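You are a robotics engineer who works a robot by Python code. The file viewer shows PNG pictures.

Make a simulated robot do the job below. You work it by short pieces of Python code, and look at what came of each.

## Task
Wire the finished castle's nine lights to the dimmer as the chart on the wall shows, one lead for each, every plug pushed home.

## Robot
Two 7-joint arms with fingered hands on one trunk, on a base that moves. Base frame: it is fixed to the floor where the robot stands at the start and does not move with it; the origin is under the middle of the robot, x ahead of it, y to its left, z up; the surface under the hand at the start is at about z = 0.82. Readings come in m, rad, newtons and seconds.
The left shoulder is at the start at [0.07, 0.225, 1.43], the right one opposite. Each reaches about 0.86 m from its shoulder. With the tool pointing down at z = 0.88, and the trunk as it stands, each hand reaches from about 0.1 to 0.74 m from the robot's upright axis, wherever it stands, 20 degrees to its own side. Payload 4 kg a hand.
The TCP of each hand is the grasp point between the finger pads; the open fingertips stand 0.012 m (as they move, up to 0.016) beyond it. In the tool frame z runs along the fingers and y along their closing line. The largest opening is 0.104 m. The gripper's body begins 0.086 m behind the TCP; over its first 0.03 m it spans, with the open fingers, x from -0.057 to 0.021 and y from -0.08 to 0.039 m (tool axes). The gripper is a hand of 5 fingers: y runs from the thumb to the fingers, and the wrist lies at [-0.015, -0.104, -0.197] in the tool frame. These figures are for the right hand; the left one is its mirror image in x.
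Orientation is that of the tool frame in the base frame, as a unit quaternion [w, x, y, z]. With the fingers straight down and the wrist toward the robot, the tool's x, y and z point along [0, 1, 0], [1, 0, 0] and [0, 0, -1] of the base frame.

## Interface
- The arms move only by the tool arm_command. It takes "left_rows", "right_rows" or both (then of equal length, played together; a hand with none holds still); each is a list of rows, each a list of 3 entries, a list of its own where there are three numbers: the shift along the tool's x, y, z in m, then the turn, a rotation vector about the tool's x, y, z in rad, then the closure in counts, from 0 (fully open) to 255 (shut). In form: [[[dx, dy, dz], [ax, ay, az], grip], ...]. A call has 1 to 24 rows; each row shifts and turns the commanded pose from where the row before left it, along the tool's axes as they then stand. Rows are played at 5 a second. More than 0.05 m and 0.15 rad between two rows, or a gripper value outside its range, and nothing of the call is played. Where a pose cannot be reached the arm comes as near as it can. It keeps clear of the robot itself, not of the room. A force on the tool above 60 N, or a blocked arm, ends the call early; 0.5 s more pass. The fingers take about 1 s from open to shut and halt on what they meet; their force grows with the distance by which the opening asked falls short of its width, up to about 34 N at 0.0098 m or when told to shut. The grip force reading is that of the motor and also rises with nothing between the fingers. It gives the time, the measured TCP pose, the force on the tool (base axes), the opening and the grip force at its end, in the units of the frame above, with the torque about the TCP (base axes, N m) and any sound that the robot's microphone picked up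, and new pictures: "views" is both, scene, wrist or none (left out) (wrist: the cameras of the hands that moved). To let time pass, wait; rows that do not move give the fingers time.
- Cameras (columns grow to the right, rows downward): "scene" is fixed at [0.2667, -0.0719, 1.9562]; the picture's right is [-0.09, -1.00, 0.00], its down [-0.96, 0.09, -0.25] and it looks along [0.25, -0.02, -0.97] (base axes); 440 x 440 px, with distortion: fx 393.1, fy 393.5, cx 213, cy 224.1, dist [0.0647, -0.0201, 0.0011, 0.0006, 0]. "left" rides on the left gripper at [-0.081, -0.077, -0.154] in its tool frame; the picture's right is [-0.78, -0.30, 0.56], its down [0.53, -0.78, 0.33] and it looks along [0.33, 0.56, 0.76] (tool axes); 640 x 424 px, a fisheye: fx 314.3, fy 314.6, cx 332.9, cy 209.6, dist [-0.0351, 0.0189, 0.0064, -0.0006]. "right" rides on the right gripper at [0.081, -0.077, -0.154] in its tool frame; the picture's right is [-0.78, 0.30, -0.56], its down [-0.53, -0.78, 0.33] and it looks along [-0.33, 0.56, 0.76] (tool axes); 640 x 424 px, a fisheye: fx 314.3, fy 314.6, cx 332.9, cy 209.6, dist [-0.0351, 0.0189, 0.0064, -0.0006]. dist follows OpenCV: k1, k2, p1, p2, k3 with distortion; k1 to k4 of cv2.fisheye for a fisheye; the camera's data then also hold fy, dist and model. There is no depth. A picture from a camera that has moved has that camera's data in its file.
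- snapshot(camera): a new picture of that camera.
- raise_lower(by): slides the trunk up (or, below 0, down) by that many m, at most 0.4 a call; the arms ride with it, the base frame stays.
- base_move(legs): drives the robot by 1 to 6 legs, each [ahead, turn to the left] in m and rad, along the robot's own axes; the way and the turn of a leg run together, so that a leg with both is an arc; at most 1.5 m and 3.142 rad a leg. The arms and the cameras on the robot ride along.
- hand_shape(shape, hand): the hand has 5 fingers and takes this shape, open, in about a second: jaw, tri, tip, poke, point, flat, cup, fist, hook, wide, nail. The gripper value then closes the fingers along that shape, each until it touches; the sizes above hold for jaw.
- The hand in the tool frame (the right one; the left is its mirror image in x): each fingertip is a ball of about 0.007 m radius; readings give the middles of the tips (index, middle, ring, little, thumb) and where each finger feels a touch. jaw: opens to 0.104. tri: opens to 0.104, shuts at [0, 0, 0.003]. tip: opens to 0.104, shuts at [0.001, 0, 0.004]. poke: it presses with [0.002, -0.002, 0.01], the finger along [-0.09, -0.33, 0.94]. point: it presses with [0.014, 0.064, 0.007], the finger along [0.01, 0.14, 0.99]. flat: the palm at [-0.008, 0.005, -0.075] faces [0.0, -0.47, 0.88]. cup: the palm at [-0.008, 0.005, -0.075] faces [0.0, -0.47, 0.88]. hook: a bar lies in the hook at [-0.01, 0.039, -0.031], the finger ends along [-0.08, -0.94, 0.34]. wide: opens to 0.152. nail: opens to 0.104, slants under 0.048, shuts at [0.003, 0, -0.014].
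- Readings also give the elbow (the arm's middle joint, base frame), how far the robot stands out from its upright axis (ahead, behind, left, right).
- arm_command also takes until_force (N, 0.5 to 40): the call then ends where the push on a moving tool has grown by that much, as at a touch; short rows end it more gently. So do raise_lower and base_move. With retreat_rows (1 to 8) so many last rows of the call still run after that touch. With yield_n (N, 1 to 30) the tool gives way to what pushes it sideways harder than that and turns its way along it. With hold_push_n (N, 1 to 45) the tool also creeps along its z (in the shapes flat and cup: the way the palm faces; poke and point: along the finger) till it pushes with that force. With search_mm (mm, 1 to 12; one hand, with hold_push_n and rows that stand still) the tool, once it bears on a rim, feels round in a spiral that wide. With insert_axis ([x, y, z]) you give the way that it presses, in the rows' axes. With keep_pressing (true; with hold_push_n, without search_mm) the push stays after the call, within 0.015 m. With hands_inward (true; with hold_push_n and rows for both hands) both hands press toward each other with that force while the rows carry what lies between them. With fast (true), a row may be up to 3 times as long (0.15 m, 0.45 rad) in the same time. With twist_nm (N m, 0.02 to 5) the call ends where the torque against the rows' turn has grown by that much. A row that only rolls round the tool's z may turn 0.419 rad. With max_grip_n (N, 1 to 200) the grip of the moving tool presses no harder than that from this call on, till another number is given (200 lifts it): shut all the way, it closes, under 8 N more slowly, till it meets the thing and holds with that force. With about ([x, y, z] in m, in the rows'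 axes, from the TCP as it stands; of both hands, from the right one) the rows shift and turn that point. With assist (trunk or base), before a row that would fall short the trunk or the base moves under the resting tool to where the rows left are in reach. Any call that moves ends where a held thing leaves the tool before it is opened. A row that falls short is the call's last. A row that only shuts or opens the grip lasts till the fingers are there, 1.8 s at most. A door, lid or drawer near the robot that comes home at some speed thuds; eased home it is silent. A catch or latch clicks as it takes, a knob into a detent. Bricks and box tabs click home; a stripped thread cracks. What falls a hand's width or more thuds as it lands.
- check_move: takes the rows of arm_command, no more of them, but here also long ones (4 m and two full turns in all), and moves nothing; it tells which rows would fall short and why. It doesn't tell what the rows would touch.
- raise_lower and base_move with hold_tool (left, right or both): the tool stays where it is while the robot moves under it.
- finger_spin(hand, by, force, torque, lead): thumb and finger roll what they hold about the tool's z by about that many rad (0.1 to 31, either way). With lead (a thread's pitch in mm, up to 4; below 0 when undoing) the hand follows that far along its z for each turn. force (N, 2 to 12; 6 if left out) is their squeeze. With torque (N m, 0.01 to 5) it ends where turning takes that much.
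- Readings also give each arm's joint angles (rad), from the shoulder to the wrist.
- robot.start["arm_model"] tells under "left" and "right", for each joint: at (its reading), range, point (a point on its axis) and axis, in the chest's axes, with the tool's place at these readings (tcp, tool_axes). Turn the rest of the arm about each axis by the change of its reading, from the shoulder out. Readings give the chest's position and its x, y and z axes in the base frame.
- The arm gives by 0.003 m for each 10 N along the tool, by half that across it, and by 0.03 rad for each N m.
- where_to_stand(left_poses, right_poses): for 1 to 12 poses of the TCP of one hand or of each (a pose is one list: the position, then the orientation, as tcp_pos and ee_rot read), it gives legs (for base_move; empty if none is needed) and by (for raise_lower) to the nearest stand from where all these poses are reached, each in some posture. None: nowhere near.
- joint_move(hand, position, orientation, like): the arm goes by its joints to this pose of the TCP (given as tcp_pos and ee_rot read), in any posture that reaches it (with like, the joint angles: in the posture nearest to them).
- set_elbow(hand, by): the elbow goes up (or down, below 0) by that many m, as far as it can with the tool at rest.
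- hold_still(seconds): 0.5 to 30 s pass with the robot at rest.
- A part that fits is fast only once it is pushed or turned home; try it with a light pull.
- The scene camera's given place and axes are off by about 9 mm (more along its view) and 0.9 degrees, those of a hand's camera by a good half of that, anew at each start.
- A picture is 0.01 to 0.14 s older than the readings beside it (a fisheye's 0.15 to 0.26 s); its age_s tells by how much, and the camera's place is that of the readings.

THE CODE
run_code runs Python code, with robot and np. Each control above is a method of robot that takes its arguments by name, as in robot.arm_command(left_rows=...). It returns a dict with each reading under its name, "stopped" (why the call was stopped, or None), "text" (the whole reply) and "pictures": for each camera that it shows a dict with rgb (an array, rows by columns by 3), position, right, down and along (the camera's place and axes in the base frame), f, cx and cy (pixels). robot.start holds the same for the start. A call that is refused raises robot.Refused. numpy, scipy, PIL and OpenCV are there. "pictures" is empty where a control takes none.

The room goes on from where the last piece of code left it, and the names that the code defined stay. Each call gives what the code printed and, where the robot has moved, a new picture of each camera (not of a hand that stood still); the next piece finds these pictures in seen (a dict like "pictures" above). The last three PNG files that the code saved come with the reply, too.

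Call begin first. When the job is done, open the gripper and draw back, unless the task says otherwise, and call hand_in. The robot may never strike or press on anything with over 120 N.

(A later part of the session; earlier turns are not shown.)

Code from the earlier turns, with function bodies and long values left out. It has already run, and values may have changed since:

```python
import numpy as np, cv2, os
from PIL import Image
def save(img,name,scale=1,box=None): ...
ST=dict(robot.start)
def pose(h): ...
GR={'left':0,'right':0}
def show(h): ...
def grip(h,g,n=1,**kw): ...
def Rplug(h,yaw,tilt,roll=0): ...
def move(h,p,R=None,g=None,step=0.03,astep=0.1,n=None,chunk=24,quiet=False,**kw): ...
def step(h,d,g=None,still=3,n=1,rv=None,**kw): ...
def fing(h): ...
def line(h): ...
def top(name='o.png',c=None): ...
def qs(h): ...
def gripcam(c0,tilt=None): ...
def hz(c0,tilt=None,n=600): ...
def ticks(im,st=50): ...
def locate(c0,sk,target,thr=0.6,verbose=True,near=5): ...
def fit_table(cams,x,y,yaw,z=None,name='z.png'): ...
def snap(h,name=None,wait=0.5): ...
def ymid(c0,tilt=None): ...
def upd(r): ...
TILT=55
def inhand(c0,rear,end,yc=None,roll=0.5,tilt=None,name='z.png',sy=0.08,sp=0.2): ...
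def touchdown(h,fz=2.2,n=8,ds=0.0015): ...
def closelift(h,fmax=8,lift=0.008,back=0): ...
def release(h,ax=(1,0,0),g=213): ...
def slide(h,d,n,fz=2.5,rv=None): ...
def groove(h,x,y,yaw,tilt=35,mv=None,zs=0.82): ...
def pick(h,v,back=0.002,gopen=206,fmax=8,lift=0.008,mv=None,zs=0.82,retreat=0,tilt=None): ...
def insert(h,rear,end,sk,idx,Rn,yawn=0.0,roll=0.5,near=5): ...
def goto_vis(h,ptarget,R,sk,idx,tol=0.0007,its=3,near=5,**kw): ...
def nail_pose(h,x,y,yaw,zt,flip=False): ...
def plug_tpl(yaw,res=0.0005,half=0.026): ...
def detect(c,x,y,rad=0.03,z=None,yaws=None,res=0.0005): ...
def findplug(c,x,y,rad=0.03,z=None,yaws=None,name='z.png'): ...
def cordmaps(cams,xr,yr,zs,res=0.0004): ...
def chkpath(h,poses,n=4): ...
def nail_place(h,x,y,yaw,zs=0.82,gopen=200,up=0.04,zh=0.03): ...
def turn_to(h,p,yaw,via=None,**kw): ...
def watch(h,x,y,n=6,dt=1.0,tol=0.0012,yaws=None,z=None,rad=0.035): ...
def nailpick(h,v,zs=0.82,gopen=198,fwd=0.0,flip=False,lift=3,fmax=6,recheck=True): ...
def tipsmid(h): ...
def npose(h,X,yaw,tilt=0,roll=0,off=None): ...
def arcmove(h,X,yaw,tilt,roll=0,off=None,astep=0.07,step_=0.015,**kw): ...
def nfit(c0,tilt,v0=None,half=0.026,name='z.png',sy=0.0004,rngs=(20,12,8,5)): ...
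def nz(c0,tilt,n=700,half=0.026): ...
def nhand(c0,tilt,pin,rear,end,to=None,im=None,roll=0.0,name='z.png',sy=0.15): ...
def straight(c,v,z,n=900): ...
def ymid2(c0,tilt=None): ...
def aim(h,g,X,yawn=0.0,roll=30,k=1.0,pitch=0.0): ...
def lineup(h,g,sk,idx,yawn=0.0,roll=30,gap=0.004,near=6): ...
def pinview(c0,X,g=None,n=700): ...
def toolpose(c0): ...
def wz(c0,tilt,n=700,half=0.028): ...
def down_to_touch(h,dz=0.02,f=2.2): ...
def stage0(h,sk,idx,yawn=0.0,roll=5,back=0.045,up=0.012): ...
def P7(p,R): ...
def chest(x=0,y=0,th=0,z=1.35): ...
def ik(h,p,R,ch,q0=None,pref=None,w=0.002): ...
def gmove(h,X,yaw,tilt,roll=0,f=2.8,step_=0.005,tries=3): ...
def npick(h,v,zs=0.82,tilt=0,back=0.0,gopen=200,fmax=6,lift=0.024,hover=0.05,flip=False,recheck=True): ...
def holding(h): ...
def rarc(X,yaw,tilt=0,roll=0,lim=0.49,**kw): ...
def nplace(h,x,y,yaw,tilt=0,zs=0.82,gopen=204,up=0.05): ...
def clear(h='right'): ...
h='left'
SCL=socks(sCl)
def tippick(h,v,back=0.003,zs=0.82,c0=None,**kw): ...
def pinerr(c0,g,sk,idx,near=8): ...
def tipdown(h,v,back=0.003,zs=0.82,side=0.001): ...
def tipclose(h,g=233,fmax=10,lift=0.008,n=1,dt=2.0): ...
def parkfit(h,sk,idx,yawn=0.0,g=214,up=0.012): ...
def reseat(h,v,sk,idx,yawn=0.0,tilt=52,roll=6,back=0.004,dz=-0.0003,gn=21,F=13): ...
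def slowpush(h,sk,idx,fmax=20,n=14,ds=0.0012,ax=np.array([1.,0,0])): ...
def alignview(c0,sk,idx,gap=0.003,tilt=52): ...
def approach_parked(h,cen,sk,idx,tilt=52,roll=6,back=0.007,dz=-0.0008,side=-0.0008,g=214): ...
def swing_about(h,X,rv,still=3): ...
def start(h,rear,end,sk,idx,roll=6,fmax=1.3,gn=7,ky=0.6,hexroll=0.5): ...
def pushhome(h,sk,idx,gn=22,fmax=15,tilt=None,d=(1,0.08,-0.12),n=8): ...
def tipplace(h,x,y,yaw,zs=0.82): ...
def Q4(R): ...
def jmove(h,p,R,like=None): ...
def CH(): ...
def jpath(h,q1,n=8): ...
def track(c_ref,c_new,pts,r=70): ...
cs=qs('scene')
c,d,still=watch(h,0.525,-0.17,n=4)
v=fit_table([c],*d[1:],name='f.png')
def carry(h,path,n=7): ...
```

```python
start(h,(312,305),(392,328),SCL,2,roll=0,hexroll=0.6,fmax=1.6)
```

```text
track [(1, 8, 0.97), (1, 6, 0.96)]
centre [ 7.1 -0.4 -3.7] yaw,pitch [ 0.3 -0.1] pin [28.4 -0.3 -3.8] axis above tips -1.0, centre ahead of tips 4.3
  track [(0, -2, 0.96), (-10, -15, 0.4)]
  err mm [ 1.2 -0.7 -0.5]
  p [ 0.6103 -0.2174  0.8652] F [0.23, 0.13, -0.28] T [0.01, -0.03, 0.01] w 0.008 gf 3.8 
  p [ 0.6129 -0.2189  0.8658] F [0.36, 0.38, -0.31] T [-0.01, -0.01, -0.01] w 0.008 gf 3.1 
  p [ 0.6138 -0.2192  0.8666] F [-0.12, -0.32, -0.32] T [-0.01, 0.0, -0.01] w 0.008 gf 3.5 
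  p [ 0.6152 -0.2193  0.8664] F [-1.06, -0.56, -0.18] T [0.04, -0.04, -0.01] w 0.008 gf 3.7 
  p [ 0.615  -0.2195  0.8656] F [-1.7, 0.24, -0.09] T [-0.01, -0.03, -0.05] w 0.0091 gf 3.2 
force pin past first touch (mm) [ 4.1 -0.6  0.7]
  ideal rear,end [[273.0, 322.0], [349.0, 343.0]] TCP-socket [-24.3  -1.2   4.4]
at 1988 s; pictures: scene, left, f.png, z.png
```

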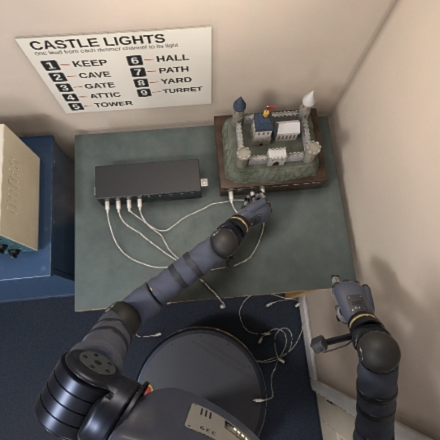

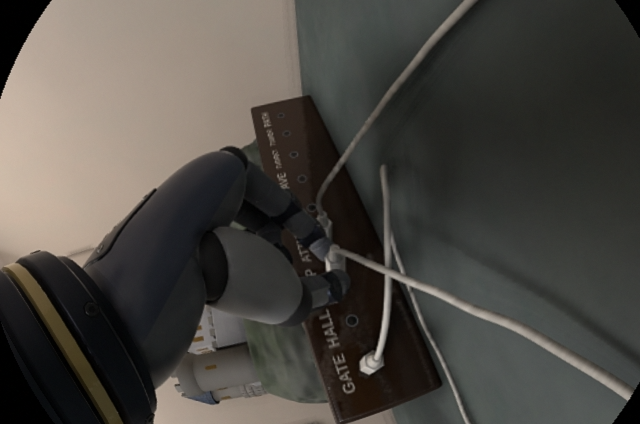

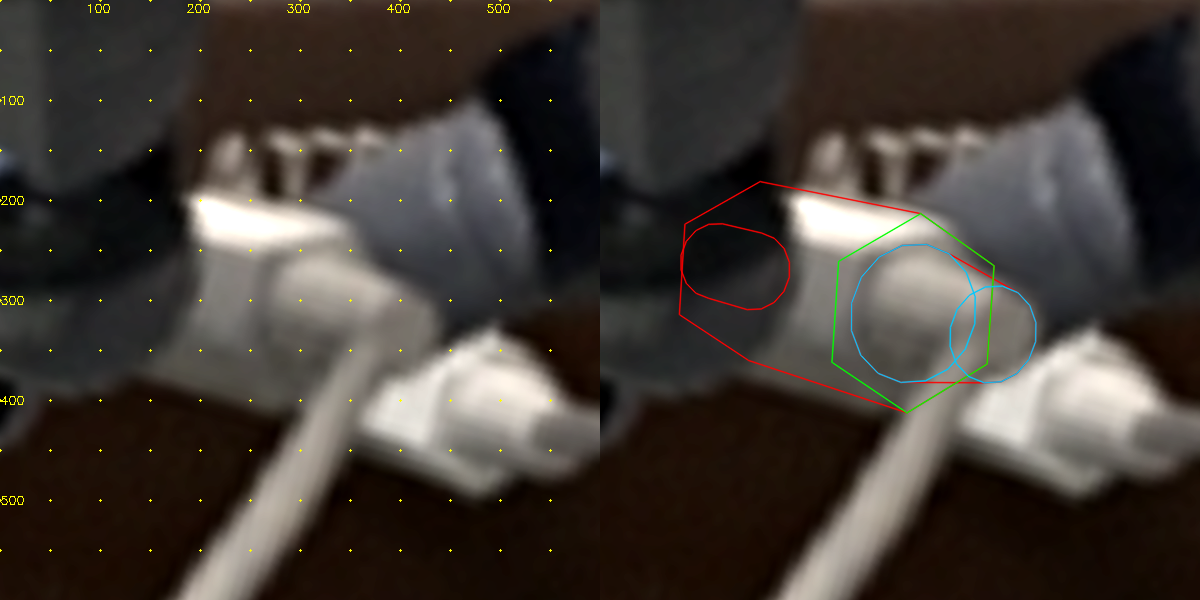

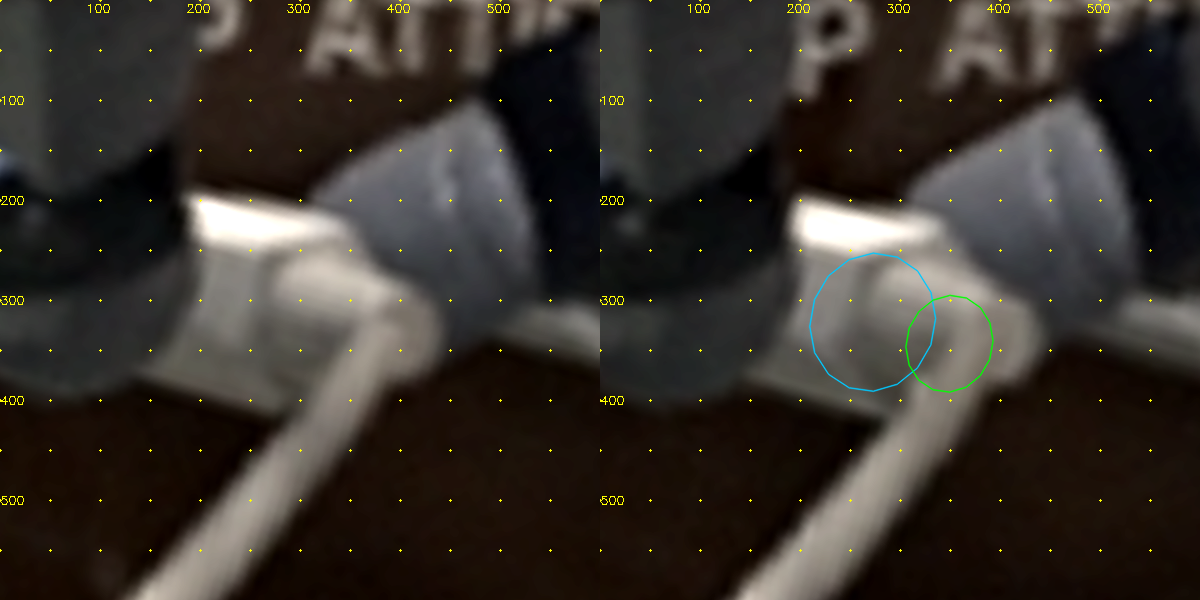

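```python
step(h,[0.0008,0.0012,-0.0003],still=3);line(h)
if ST[h+'_mean force'][0]>-2.5: step(h,[0.001,0,-0.0002],still=3);line(h)
a=alignview(snap(h,wait=0),SCL,2,gap=0.005,tilt=TILT)
step(h,[-0.001,0,0],g=217,still=3);line(h)
c=snap(h,'s4',wait=0);b=alignview(c,SCL,2,gap=0.005,tilt=TILT)
save(np.hstack([a,b]),'z.png')
```

```text
p [ 0.6175 -0.2177  0.8647] F [-1.46, -0.61, -0.04] T [0.0, 0.0, 0.0] w 0.0096 gf 2.5 
  p [ 0.6176 -0.2181  0.8648] F [-1.77, 0.09, -0.3] T [0.03, 0.0, 0.01] w 0.0091 gf 3.8 
  ideal rear,end [[317.0, 324.0], [397.0, 346.0]] TCP-socket [-23.    0.2   4.2]
  p [ 0.6178 -0.2178  0.8643] F [0.02, -0.13, -0.2] T [0.05, -0.03, 0.03] w 0.0138 gf 0.0 
  ideal rear,end [[323.0, 313.0], [403.0, 334.0]] TCP-socket [-23.1   0.6   3.6]
at 1996 s; pictures: scene, left, z.png
```

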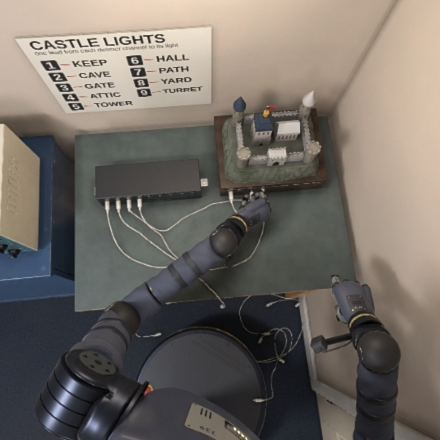

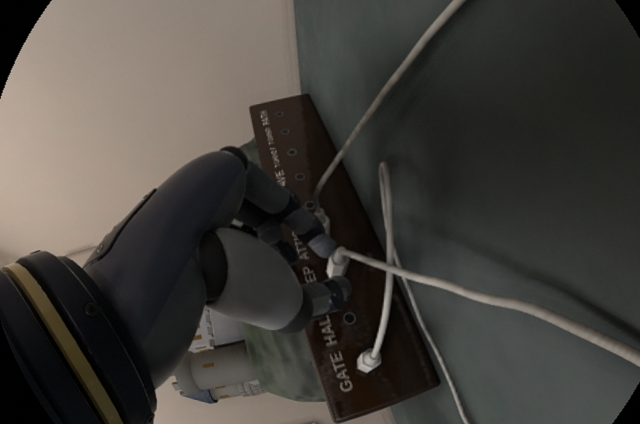

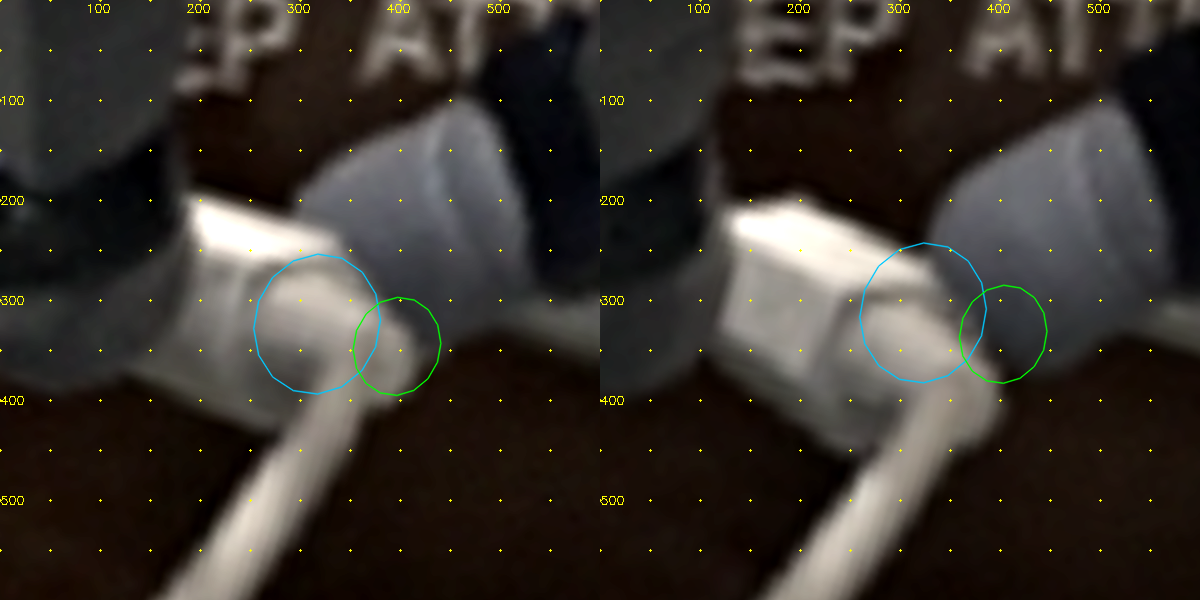

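```python
def regrip_level(h,sk,idx,rear_now,gap=0.005,gn=12,target_y=286,pitch=None):
    """open hand round a hanging plug whose rear is seen at rear_now"""
    dz=-(rear_now[1]-target_y)*0.00006;ideal=alignview.ideal
    if pitch is None: pitch=(rear_now[1]-ideal[0][1])*0.00006/(0.024+gap)
    step(h,[-0.0005,0,dz],n=3,still=3);line(h)
    ims=[alignview(snap(h,'s5',wait=0),sk,idx,gap,TILT)]
    grip(h,255,3,max_grip_n=gn);line(h)
    ims.append(alignview(snap(h,'s5',wait=0),sk,idx,gap,TILT))
    if holding(h):
        swing_about(h,sk[idx]+[0.001,0,0],[0,pitch,0]);line(h)
        ims.append(alignview(snap(h,'s6',wait=0),sk,idx,gap,TILT))
    save(np.hstack(ims),'z.png')
regrip_level(h,SCL,2,(295,365))
```

```text
p [ 0.6172 -0.2168  0.8596] F [0.08, -0.12, -0.01] T [-0.01, 0.01, 0.0] w 0.0138 gf 0.1 
  ideal rear,end [[328.0, 236.0], [409.0, 253.0]] TCP-socket [-22.6   0.7  -1.1]
  p [ 0.6174 -0.2166  0.8597] F [-0.03, 0.1, 0.05] T [-0.03, 0.01, 0.0] w 0.0061 gf 11.6 
  ideal rear,end [[333.0, 239.0], [414.0, 256.0]] TCP-socket [-22.4   0.9  -0.9]
  p [ 0.6175 -0.2171  0.8632] F [-0.03, 0.17, 0.05] T [0.0, 0.01, -0.01] w 0.0064 gf 12.1 
  ideal rear,end [[322.0, 293.0], [401.0, 333.0]] TCP-socket [-23.3   0.7   1.9]
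at 2005 s; pictures: scene, left, z.png
```

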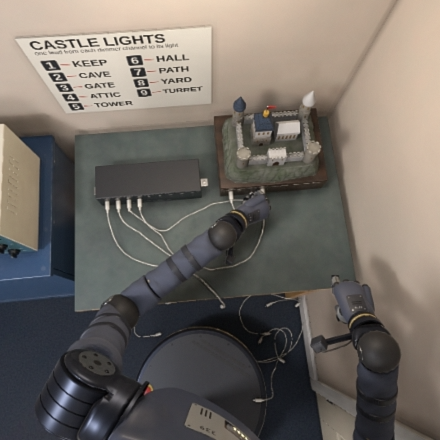

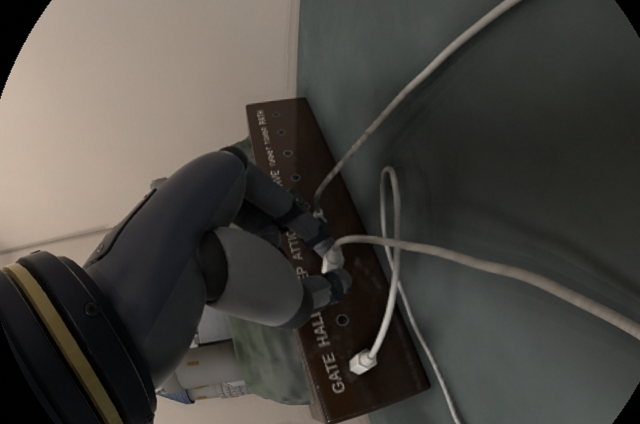

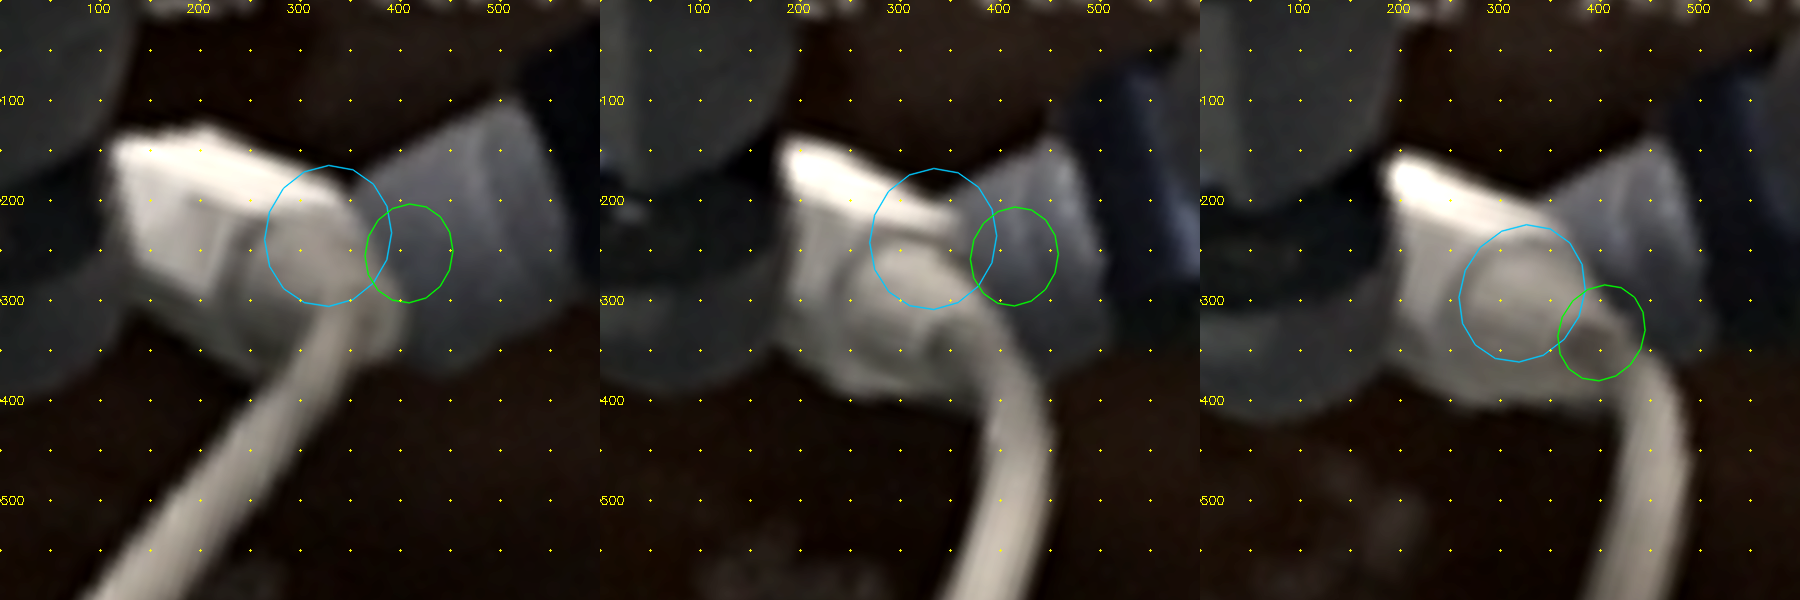

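```python
def pushhome(h,sk,idx,gn=22,fmax=15,tilt=None,d=(1,0.08,-0.12),n=8):
    tilt=TILT if tilt is None else tilt
    grip(h,255,2,max_grip_n=gn);line(h);ims=[alignview(snap(h,'s6',wait=0),sk,idx,0.005,tilt=tilt)];ok=False;d=np.array(d,float)
    for i in range(n):
        step(h,d*0.0025,n=2,still=2);line(h)
        ok='snap' in ST['heard']
        if ok or ST['stopped'] or ST[h+'_mean force'][0]<-fmax: break
    ims.append(alignview(snap(h,'s7',wait=0),sk,idx,gap=0 if ok else 0.003,tilt=tilt))
    f=-ST.get(h+'_mean force',ST[h+'_wrist_force'])[0]
    step(h,-d*min(0.009,max(0.001,(f-1)*0.0007)),n=2,still=3);line(h);ok=ok or 'snap' in ST['heard']
    save(np.hstack(ims),'z.png');print('snap:',ok);return ok
step(h,[0,-0.0003,0.0012],still=1)
ok=pushhome(h,SCL,2,gn=20,d=(1,0.06,-0.10),fmax=13)
if ok: print('pull',release(h,g=216))
```

```text
p [ 0.6175 -0.2179  0.864 ] F [-0.31, -0.24, -0.2] T [0.0, -0.02, 0.03] w 0.0049 gf 20.4 
  ideal rear,end [[321.0, 303.0], [401.0, 343.0]] TCP-socket [-22.8   0.5   2.4]
  p [ 0.6175 -0.2182  0.8636] F [-3.61, 0.04, -0.33] T [0.0, 0.01, 0.04] w 0.004 gf 20.3 
  p [ 0.6181 -0.2175  0.8624] F [-6.37, -0.05, 0.26] T [0.02, -0.04, 0.01] w 0.0055 gf 20.6 
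  p [ 0.6182 -0.2174  0.8627] F [-9.49, 0.26, 0.06] T [0.01, 0.09, 0.03] w 0.005 gf 20.0 
  p [ 0.6185 -0.2175  0.8624] F [-12.58, 0.64, -0.11] T [-0.01, 0.04, 0.03] w 0.0055 gf 20.0 
  p [ 0.6237 -0.2149  0.8624] F [-10.33, 2.45, -0.68] T [-0.1, -0.08, 0.11] w 0.0039 gf 20.6 
  p [ 0.6308 -0.2167  0.8634] F [-0.39, 0.39, 0.08] T [0.05, 0.0, 0.02] w 0.0056 gf 19.8 
  p [ 0.6317 -0.2167  0.8624] F [-3.8, 0.08, -0.16] T [-0.02, -0.01, -0.03] w 0.0055 gf 20.5 
  p [ 0.6307 -0.2185  0.8618] F [-9.09, -1.43, -1.29] T [0.01, -0.03, -0.12] w 0.0002 gf 0.0 
  ideal rear,end [[398.0, 318.0], [488.0, 362.0]] TCP-socket [-9.6 -0.4  0.6]
  p [ 0.6307 -0.2167  0.864 ] F None T [0.05, -0.01, 0.0] w 0.0002 gf 19.8 stopped in row 3 (left hand): the held thing left the tool; the commanded pose is now the measured one
snap: False
at 2021 s; pictures: scene, left, z.png
```

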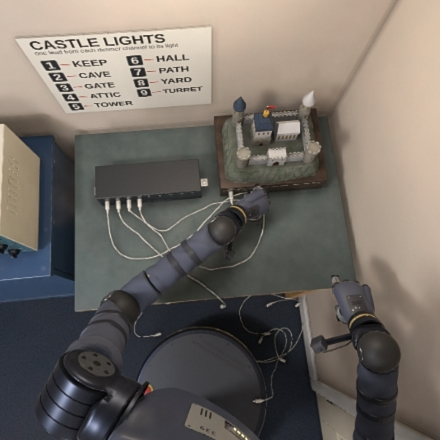

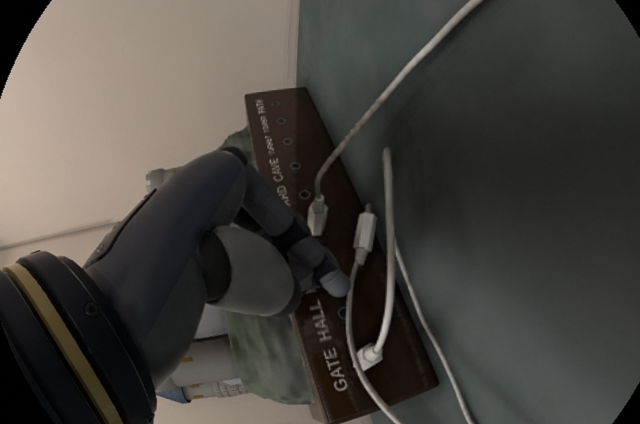

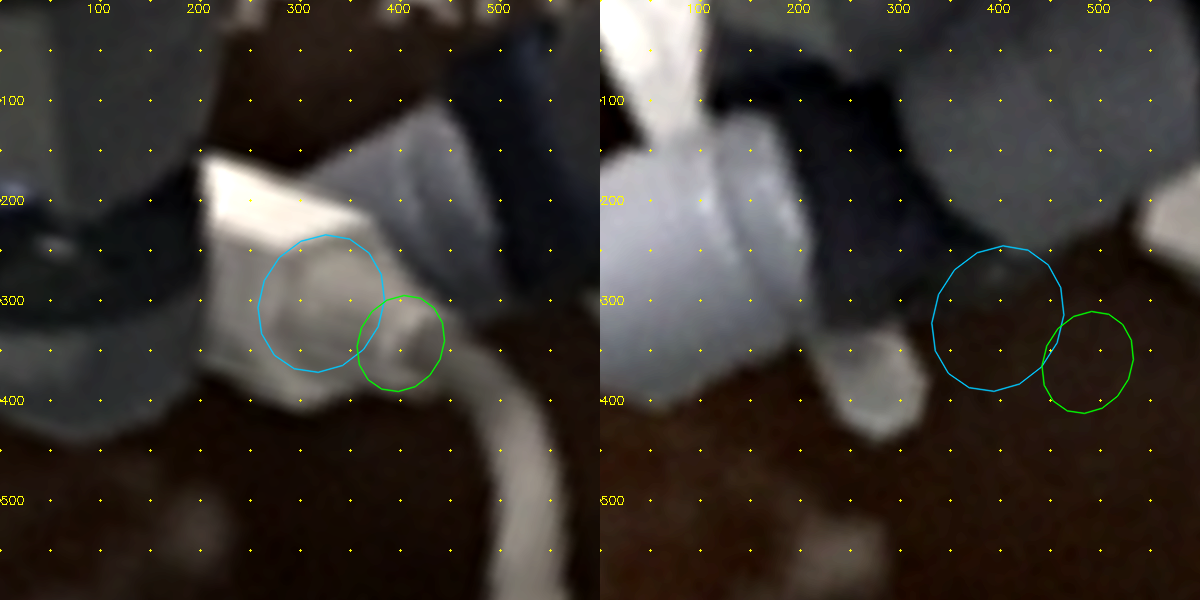

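```python
step(h,[-0.012,0,0.02],n=4,still=1);grip(h,206,2)
move(h,[0.58,-0.22,0.91],Rplug(h,0,45,0),step=0.012,quiet=True)
c1=snap(h,'K1')
move(h,[0.55,-0.22,0.94],Rplug(h,10,20,20),step=0.015,quiet=True)
c2=snap(h,'K2')
save(cordmaps([c1,c2],(0.44,0.65),(-0.30,-0.06),[0.825,0.85],res=0.0004),'o2.png');print(ST['left_joint angles'])
```

```text
[0.66, 0.218, -0.583, 1.593, 0.333, -1.658, -0.367]
at 2033 s; pictures: scene, left, o2.png
```

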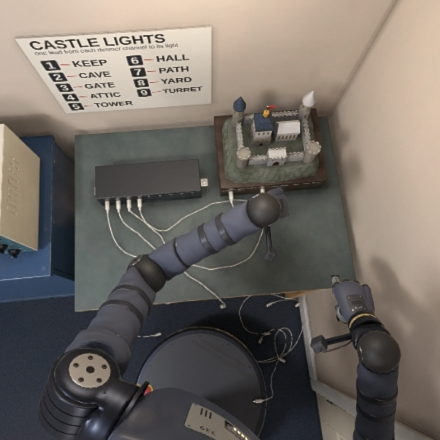

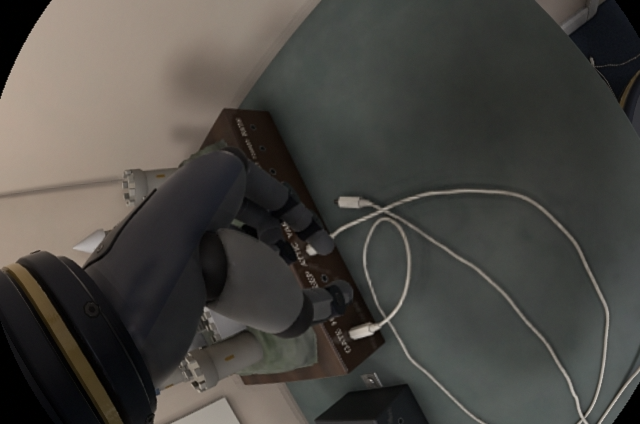

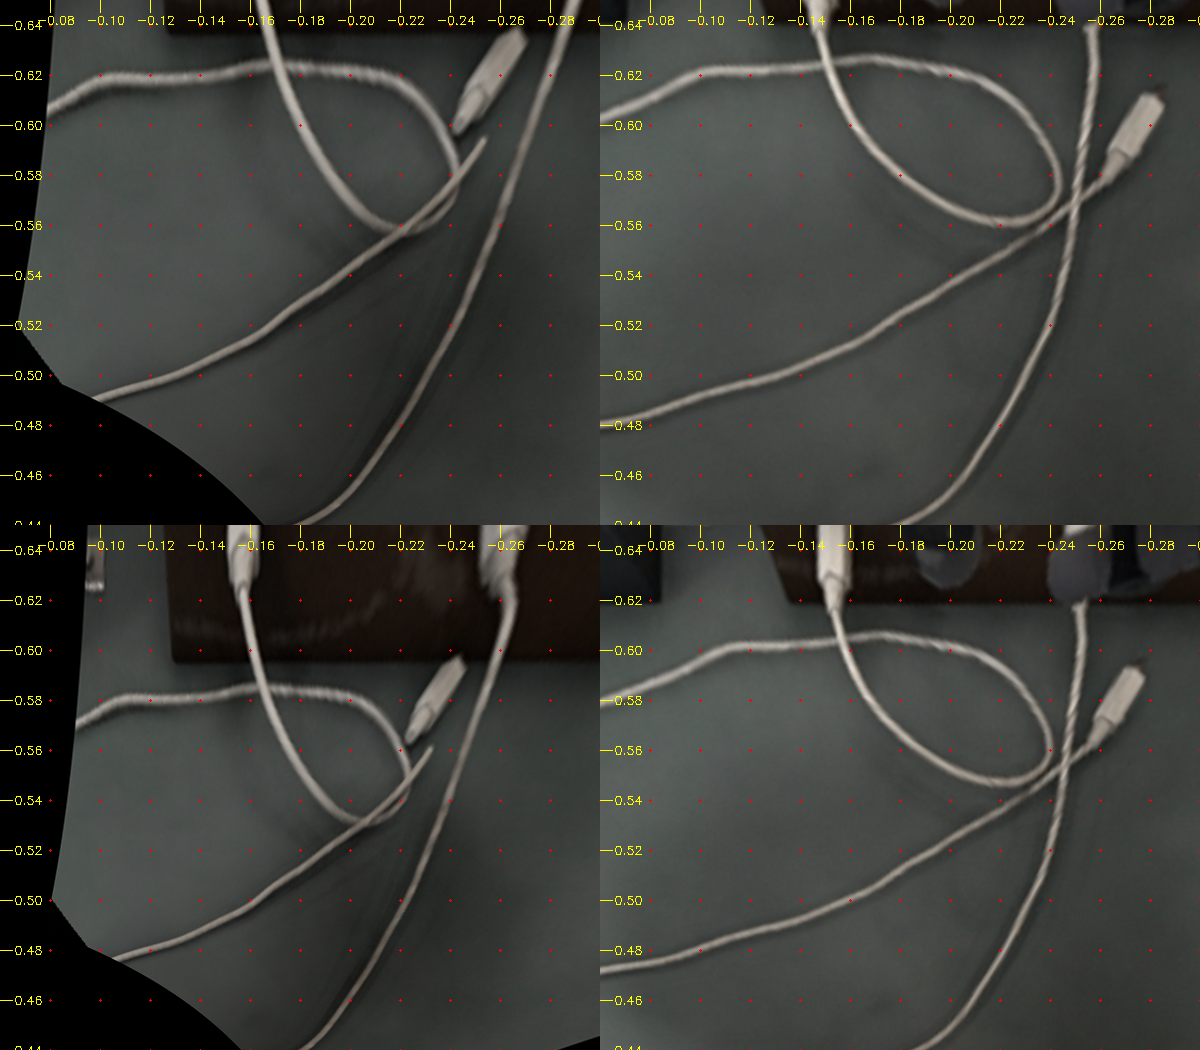

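```python
def cordgrab(h,x,y,yaw,zs=0.82,lift=0.015):
    GR[h]=212;arcmove(h,[x,y,zs+0.03],yaw,0,astep=0.12)
    gmove(h,[x,y,zs+0.001],yaw,0,f=2.5,step_=0.003)
    c0=snap(h,wait=0);GR[h]=255
    upd(robot.arm_command(**{h+'_rows':[[[0,0,0],[0,0,0],255]]*4},max_grip_n=5,hold_push_n=3))
    step(h,[0,0,lift],n=3,still=3);c2=snap(h,wait=0)
    save(np.hstack([k['rgb'][170:380,220:430] for k in (c0,c2)]),'n.png',2.7)
move(h,[0.52,-0.18,0.92],Rplug(h,-35,0,0),step=0.02,astep=0.12,quiet=True)
upd(robot.hand_shape(shape='nail',hand=h));grip(h,212,2)
cordgrab(h,0.521,-0.173,-58)
for X,yw in (([0.48,-0.115,0.836],-55),([0.445,-0.085,0.834],-40)):
    if not gmove(h,X,yw,0,f=2.5,step_=0.005): break
gmove(h,[0.448,-0.088,0.829],-40,0,f=2.5,step_=0.004)
grip(h,200,2);move(h,pose(h)[0]+[0,0,0.05],step=0.012,quiet=True)
upd(robot.hand_shape(shape='tip',hand=h));grip(h,206,2)
move(h,[0.515,-0.16,0.915],Rplug(h,-35,30,10),step=0.025,quiet=True)
c,d,still=watch(h,0.53,-0.185,n=4);v=fit_table([c],*d[1:],name='f.png');print(still,ST['left_joint angles'])
```

```text
p [ 0.5232 -0.1766  0.8127] F [-0.04, 0.2, 2.27] T [0.01, 0.03, 0.03] w 0.0176 gf 0.2 
  touch [[-0.0062, 0.012, -0.0069], None, None, None, None]
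  t 2069 match 0.94 0.5225 -0.1945 -36
  t 2071 match 0.94 0.5225 -0.1945 -36
plug [ 0.5213 -0.1936  0.8265] [-36.5   0.    0. ] n [37] med 1.1
True [0.279, 0.494, -0.37, 1.932, 0.819, -1.332, -1.25]
at 2071 s; pictures: scene, left, n.png, f.png
```

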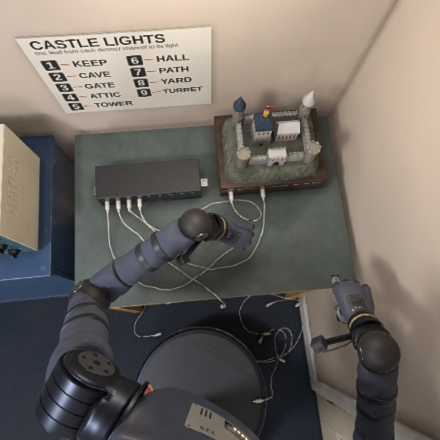

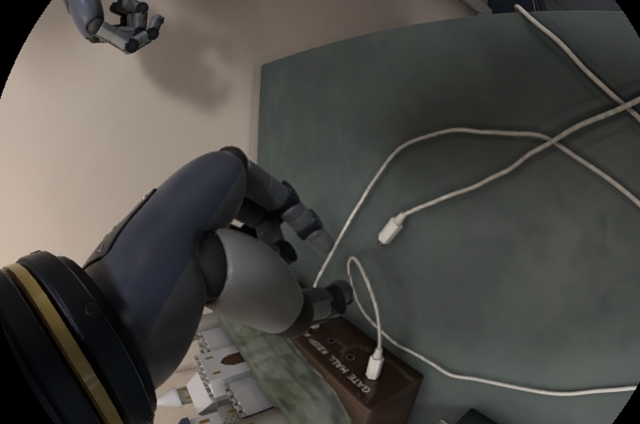

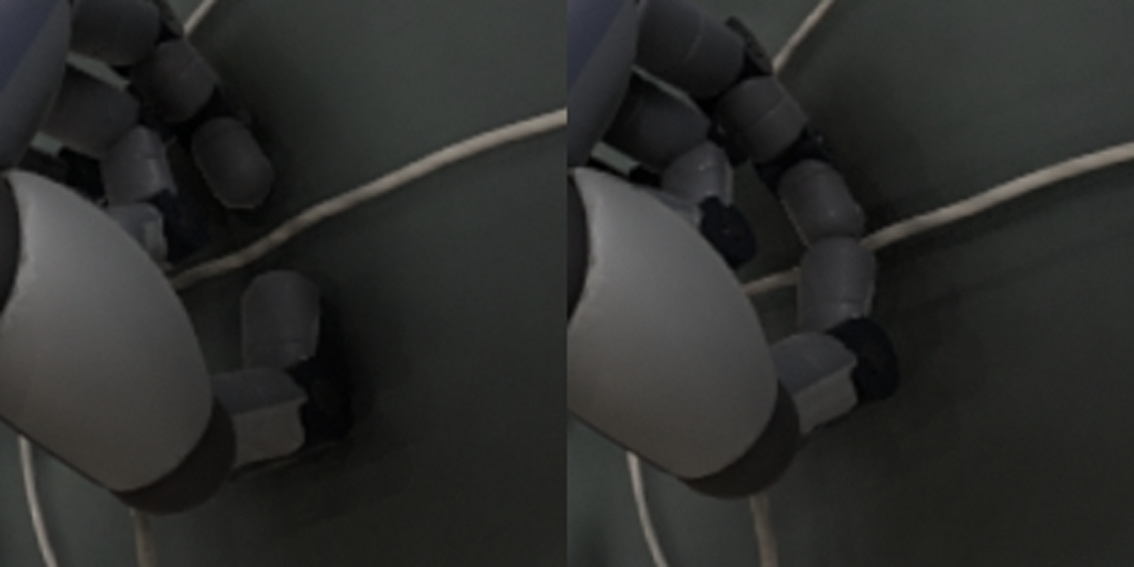

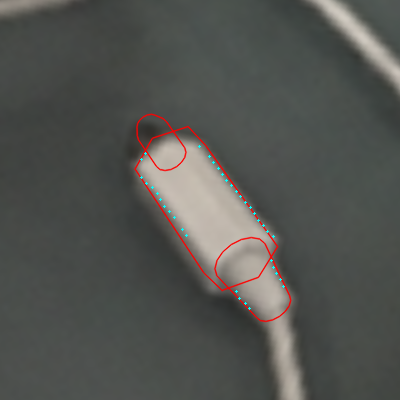

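```python
import inspect
h='left'
ok=tipdown(h,v);print(ok)
touchdown(h,3.2,n=3,ds=0.001)
c=snap(h,'pre',wait=0);save(ticks(hz(c)[0]),'z.png')
```

```text
plug [ 0.52   -0.1932  0.8265] [-34.6   0.   28.6] n [33] med 0.63
  p [ 0.5146 -0.191   0.8311] F [0.04, -0.06, 0.0] T [-0.03, -0.03, -0.01] w 0.021 gf 0.0 
  p [ 0.5156 -0.1918  0.8292] F [-0.1, -0.15, 0.63] T [0.0, 0.01, 0.02] w 0.021 gf 0.0 
  p [ 0.5161 -0.1905  0.8287] F [-0.25, 0.08, 1.7] T [0.03, -0.03, 0.02] w 0.018 gf 0.1 
  tips [ 0.5096 -0.2064  0.8255] [ 0.529  -0.178   0.8282] [None, None, None, None, [-0.0041, -0.0212, 0.0131]]
True
  p [ 0.5159 -0.1906  0.8287] F [-0.53, 0.27, 3.32] T [0.02, -0.04, -0.02] w 0.0206 gf 0.1 
  tips [ 0.5094 -0.2065  0.8255] [ 0.528  -0.1778  0.8268] [None, None, None, None, [-0.0026, -0.0214, 0.0123]]
at 2086 s; pictures: scene, left, f.png, z.png
```

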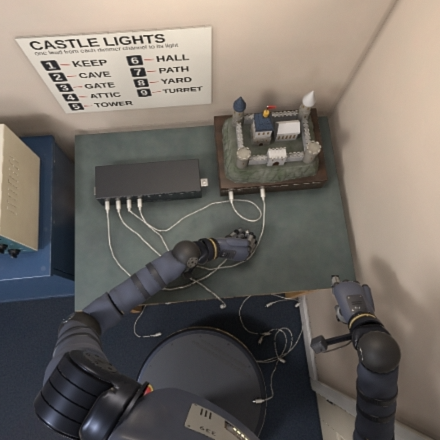

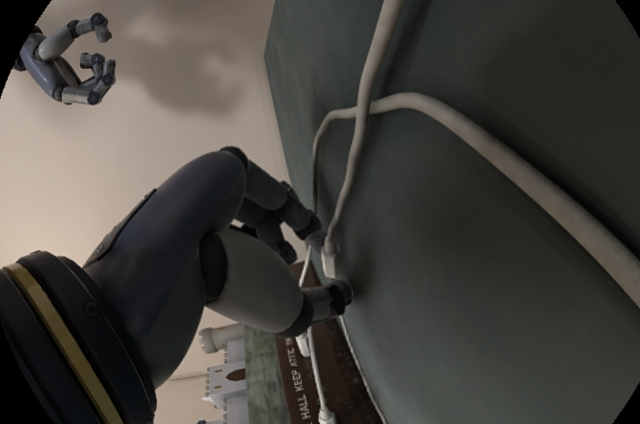

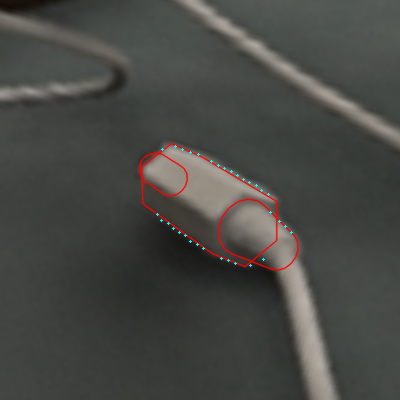

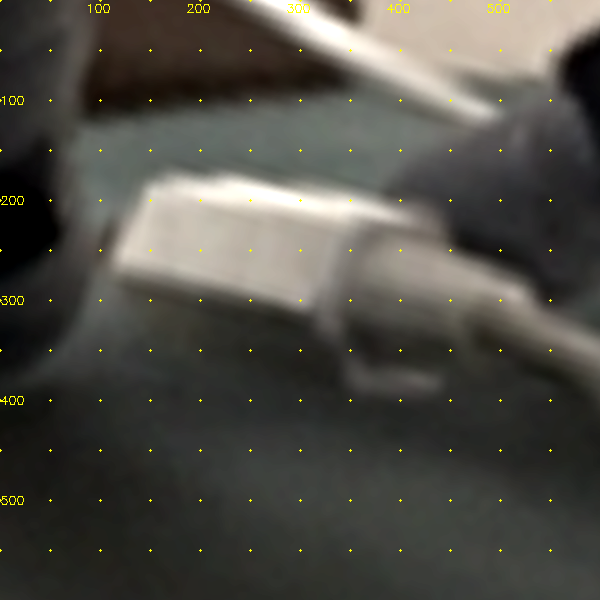

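```python
tipclose(h,g=241,fmax=8);z1=np.array(Image.open('z.png')) if 'Image' in globals() else None
if holding(h):
    carry(h,[([0.52,-0.19,0.875],Rplug(h,-30,48,12)),([0.55,-0.21,0.885],Rplug(h,-10,48,10)),(SCL[2]+[-0.048,0,0.016],Rplug(h,0,TILT,0))])
```

```text
p [ 0.5153 -0.1914  0.8303] F [-0.06, -0.9, 4.62] T [-0.12, 0.0, 0.03] w 0.0114 gf 7.9 
  p [ 0.5153 -0.1921  0.8349] F [0.16, -0.12, 0.35] T [-0.02, 0.01, -0.01] w 0.0126 gf 3.9 
  w 0.0126 gf 3.9 idx [-0.0007, 0.0122, 0.0039] th [-0.0002, -0.0117, 0.002] touch [[-0.0024, 0.0063, 0.0044], None, None, None, [-0.0014, -0.0052, 0.0032]] F [0.16, -0.12, 0.35]
  w 0.012 gf 3.9 idx [-0.0007, 0.0122, 0.0039] th [-0.0002, -0.0105, 0.0021] touch [[-0.0013, 0.0072, 0.0037], None, None, None, [0.0001, -0.005, 0.0036]] F [-0.32, -0.2, -0.1]
[0.168, 0.211, -0.41, 1.684, -0.143, -0.712, -0.716]
at 2097 s; pictures: scene, left, z.png
```

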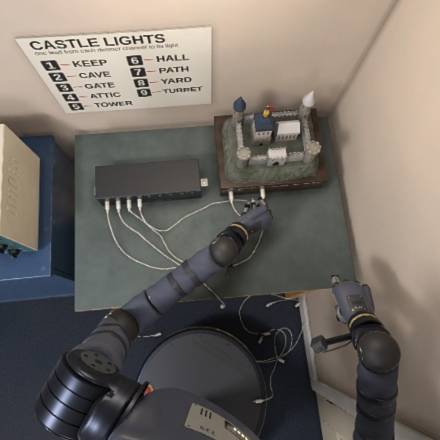

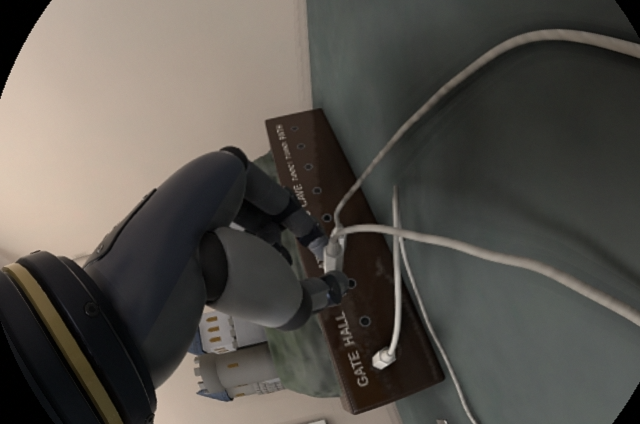

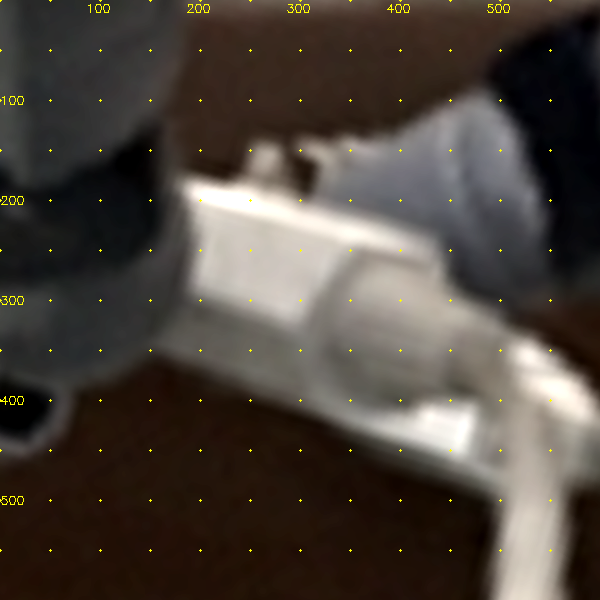

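```python
res=start(h,(380,328),(474,352),SCL,2,roll=0);print(res)
```

```text
track [(-18, 8, 0.96), (-29, -2, 0.91)]
centre [ 0.1 -0.1 -4.8] yaw,pitch [ 0.2 -2.8] pin [21.4  0.  -5.8] axis above tips -2.8, centre ahead of tips -2.6
  track [(1, -4, 0.95), (-8, -4, 0.82)]
  err mm [ 1.9 -0.2 -0.3]
  p [ 0.6189 -0.2194  0.8658] F [-0.16, 0.33, -0.12] T [-0.02, 0.01, 0.03] w 0.0101 gf 3.1 
  p [ 0.6186 -0.2195  0.8653] F [-0.01, -0.1, -0.05] T [0.01, -0.01, -0.01] w 0.0073 gf 3.0 
  p [ 0.6205 -0.2184  0.8669] F [-0.01, 0.05, -0.32] T [0.0, 0.01, -0.01] w 0.0072 gf 3.1 
  p [ 0.6223 -0.2183  0.8664] F [-1.47, -0.07, -0.36] T [-0.03, -0.03, 0.01] w 0.0072 gf 2.8 
force pin past first touch (mm) [3.6 0.5 0.2]
  ideal rear,end [[332.0, 342.0], [414.0, 358.0]] TCP-socket [-18.   -0.4   5.2]
force
at 2110 s; pictures: scene, left, f.png, z.png
```

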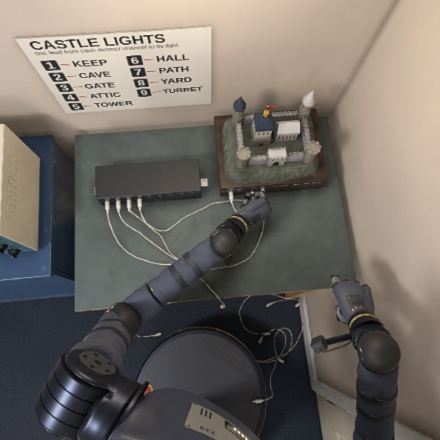

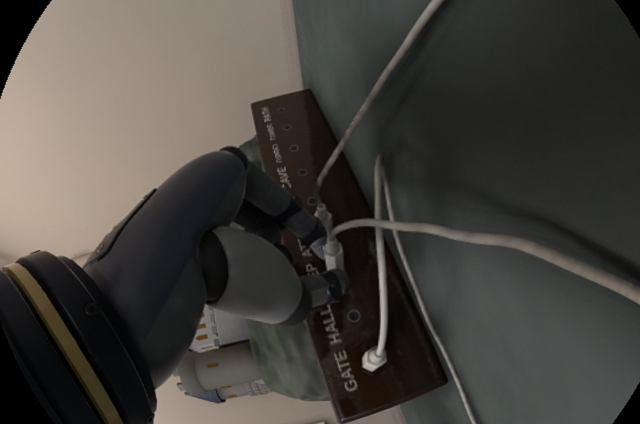

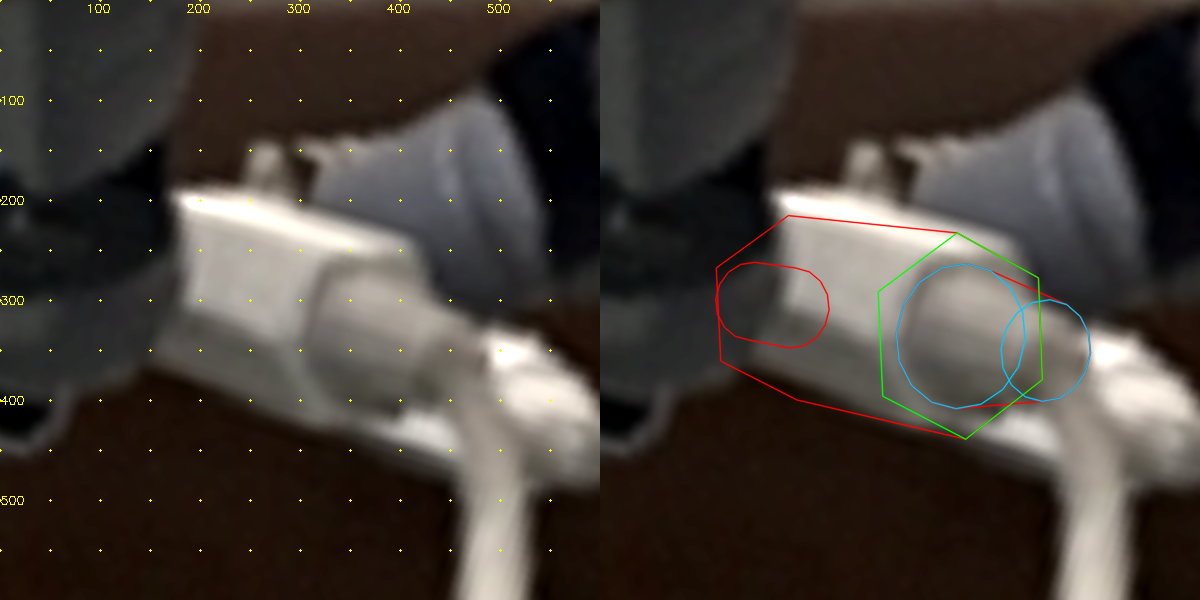

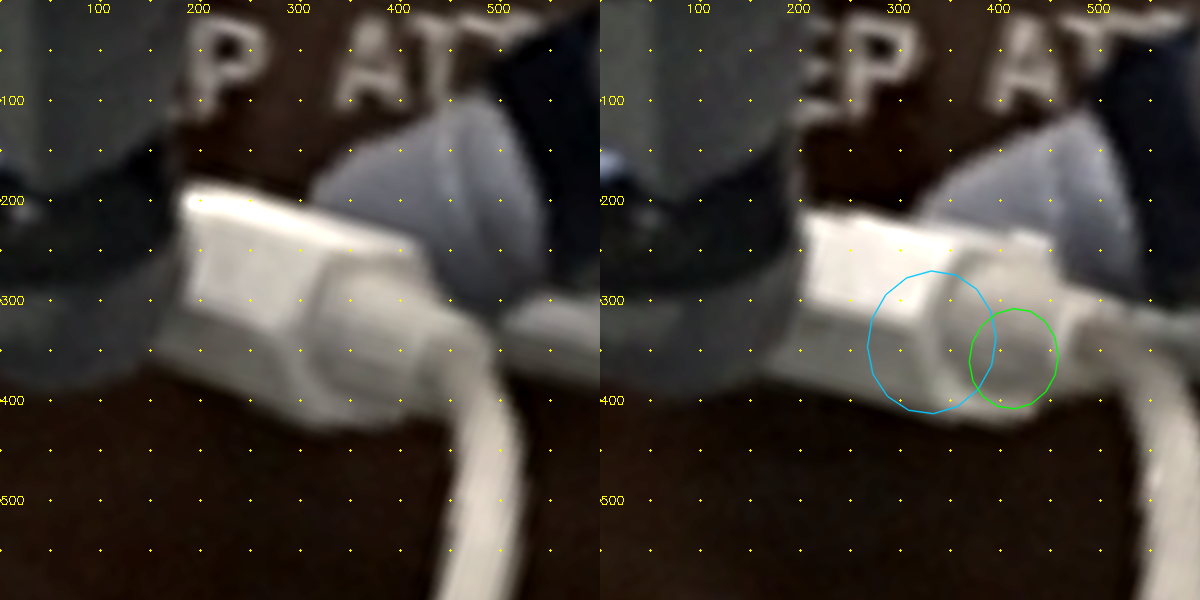

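```python
fing(h);c=snap(h,'held',wait=0)
g=inhand(c,(400,325),(497,341),name='f.png',sy=0.15)
p,Rm=locate(c,SCL,2,near=8,verbose=False)
print('pin rel socket',((p+Rm@g['G'].T@g['pin']-SCL[2])*1000).round(1))
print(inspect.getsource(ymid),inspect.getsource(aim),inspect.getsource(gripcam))
save(c['rgb'][150:350,240:440],'n.png',4)
```

```text
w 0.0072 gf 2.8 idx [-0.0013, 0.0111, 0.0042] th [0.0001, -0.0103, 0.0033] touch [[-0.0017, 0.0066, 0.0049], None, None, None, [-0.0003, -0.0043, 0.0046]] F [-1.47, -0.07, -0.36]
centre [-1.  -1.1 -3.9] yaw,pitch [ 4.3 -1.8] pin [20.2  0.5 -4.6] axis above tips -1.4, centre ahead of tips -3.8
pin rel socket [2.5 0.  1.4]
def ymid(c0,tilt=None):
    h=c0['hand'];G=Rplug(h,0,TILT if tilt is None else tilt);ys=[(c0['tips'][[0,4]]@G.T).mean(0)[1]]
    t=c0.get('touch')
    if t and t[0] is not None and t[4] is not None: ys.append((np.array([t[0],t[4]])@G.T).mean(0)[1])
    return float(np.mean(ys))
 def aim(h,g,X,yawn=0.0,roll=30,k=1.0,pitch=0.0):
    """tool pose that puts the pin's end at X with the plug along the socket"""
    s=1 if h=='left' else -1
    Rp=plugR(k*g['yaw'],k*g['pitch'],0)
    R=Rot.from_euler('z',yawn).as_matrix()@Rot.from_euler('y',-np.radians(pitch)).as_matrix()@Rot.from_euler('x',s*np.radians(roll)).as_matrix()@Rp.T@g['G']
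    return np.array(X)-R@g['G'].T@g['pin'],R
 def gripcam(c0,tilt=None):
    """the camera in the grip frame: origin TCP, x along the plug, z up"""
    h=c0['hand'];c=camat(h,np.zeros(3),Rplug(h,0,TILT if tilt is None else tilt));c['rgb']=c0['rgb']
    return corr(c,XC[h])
at 2113 s; pictures: f.png, n.png
```

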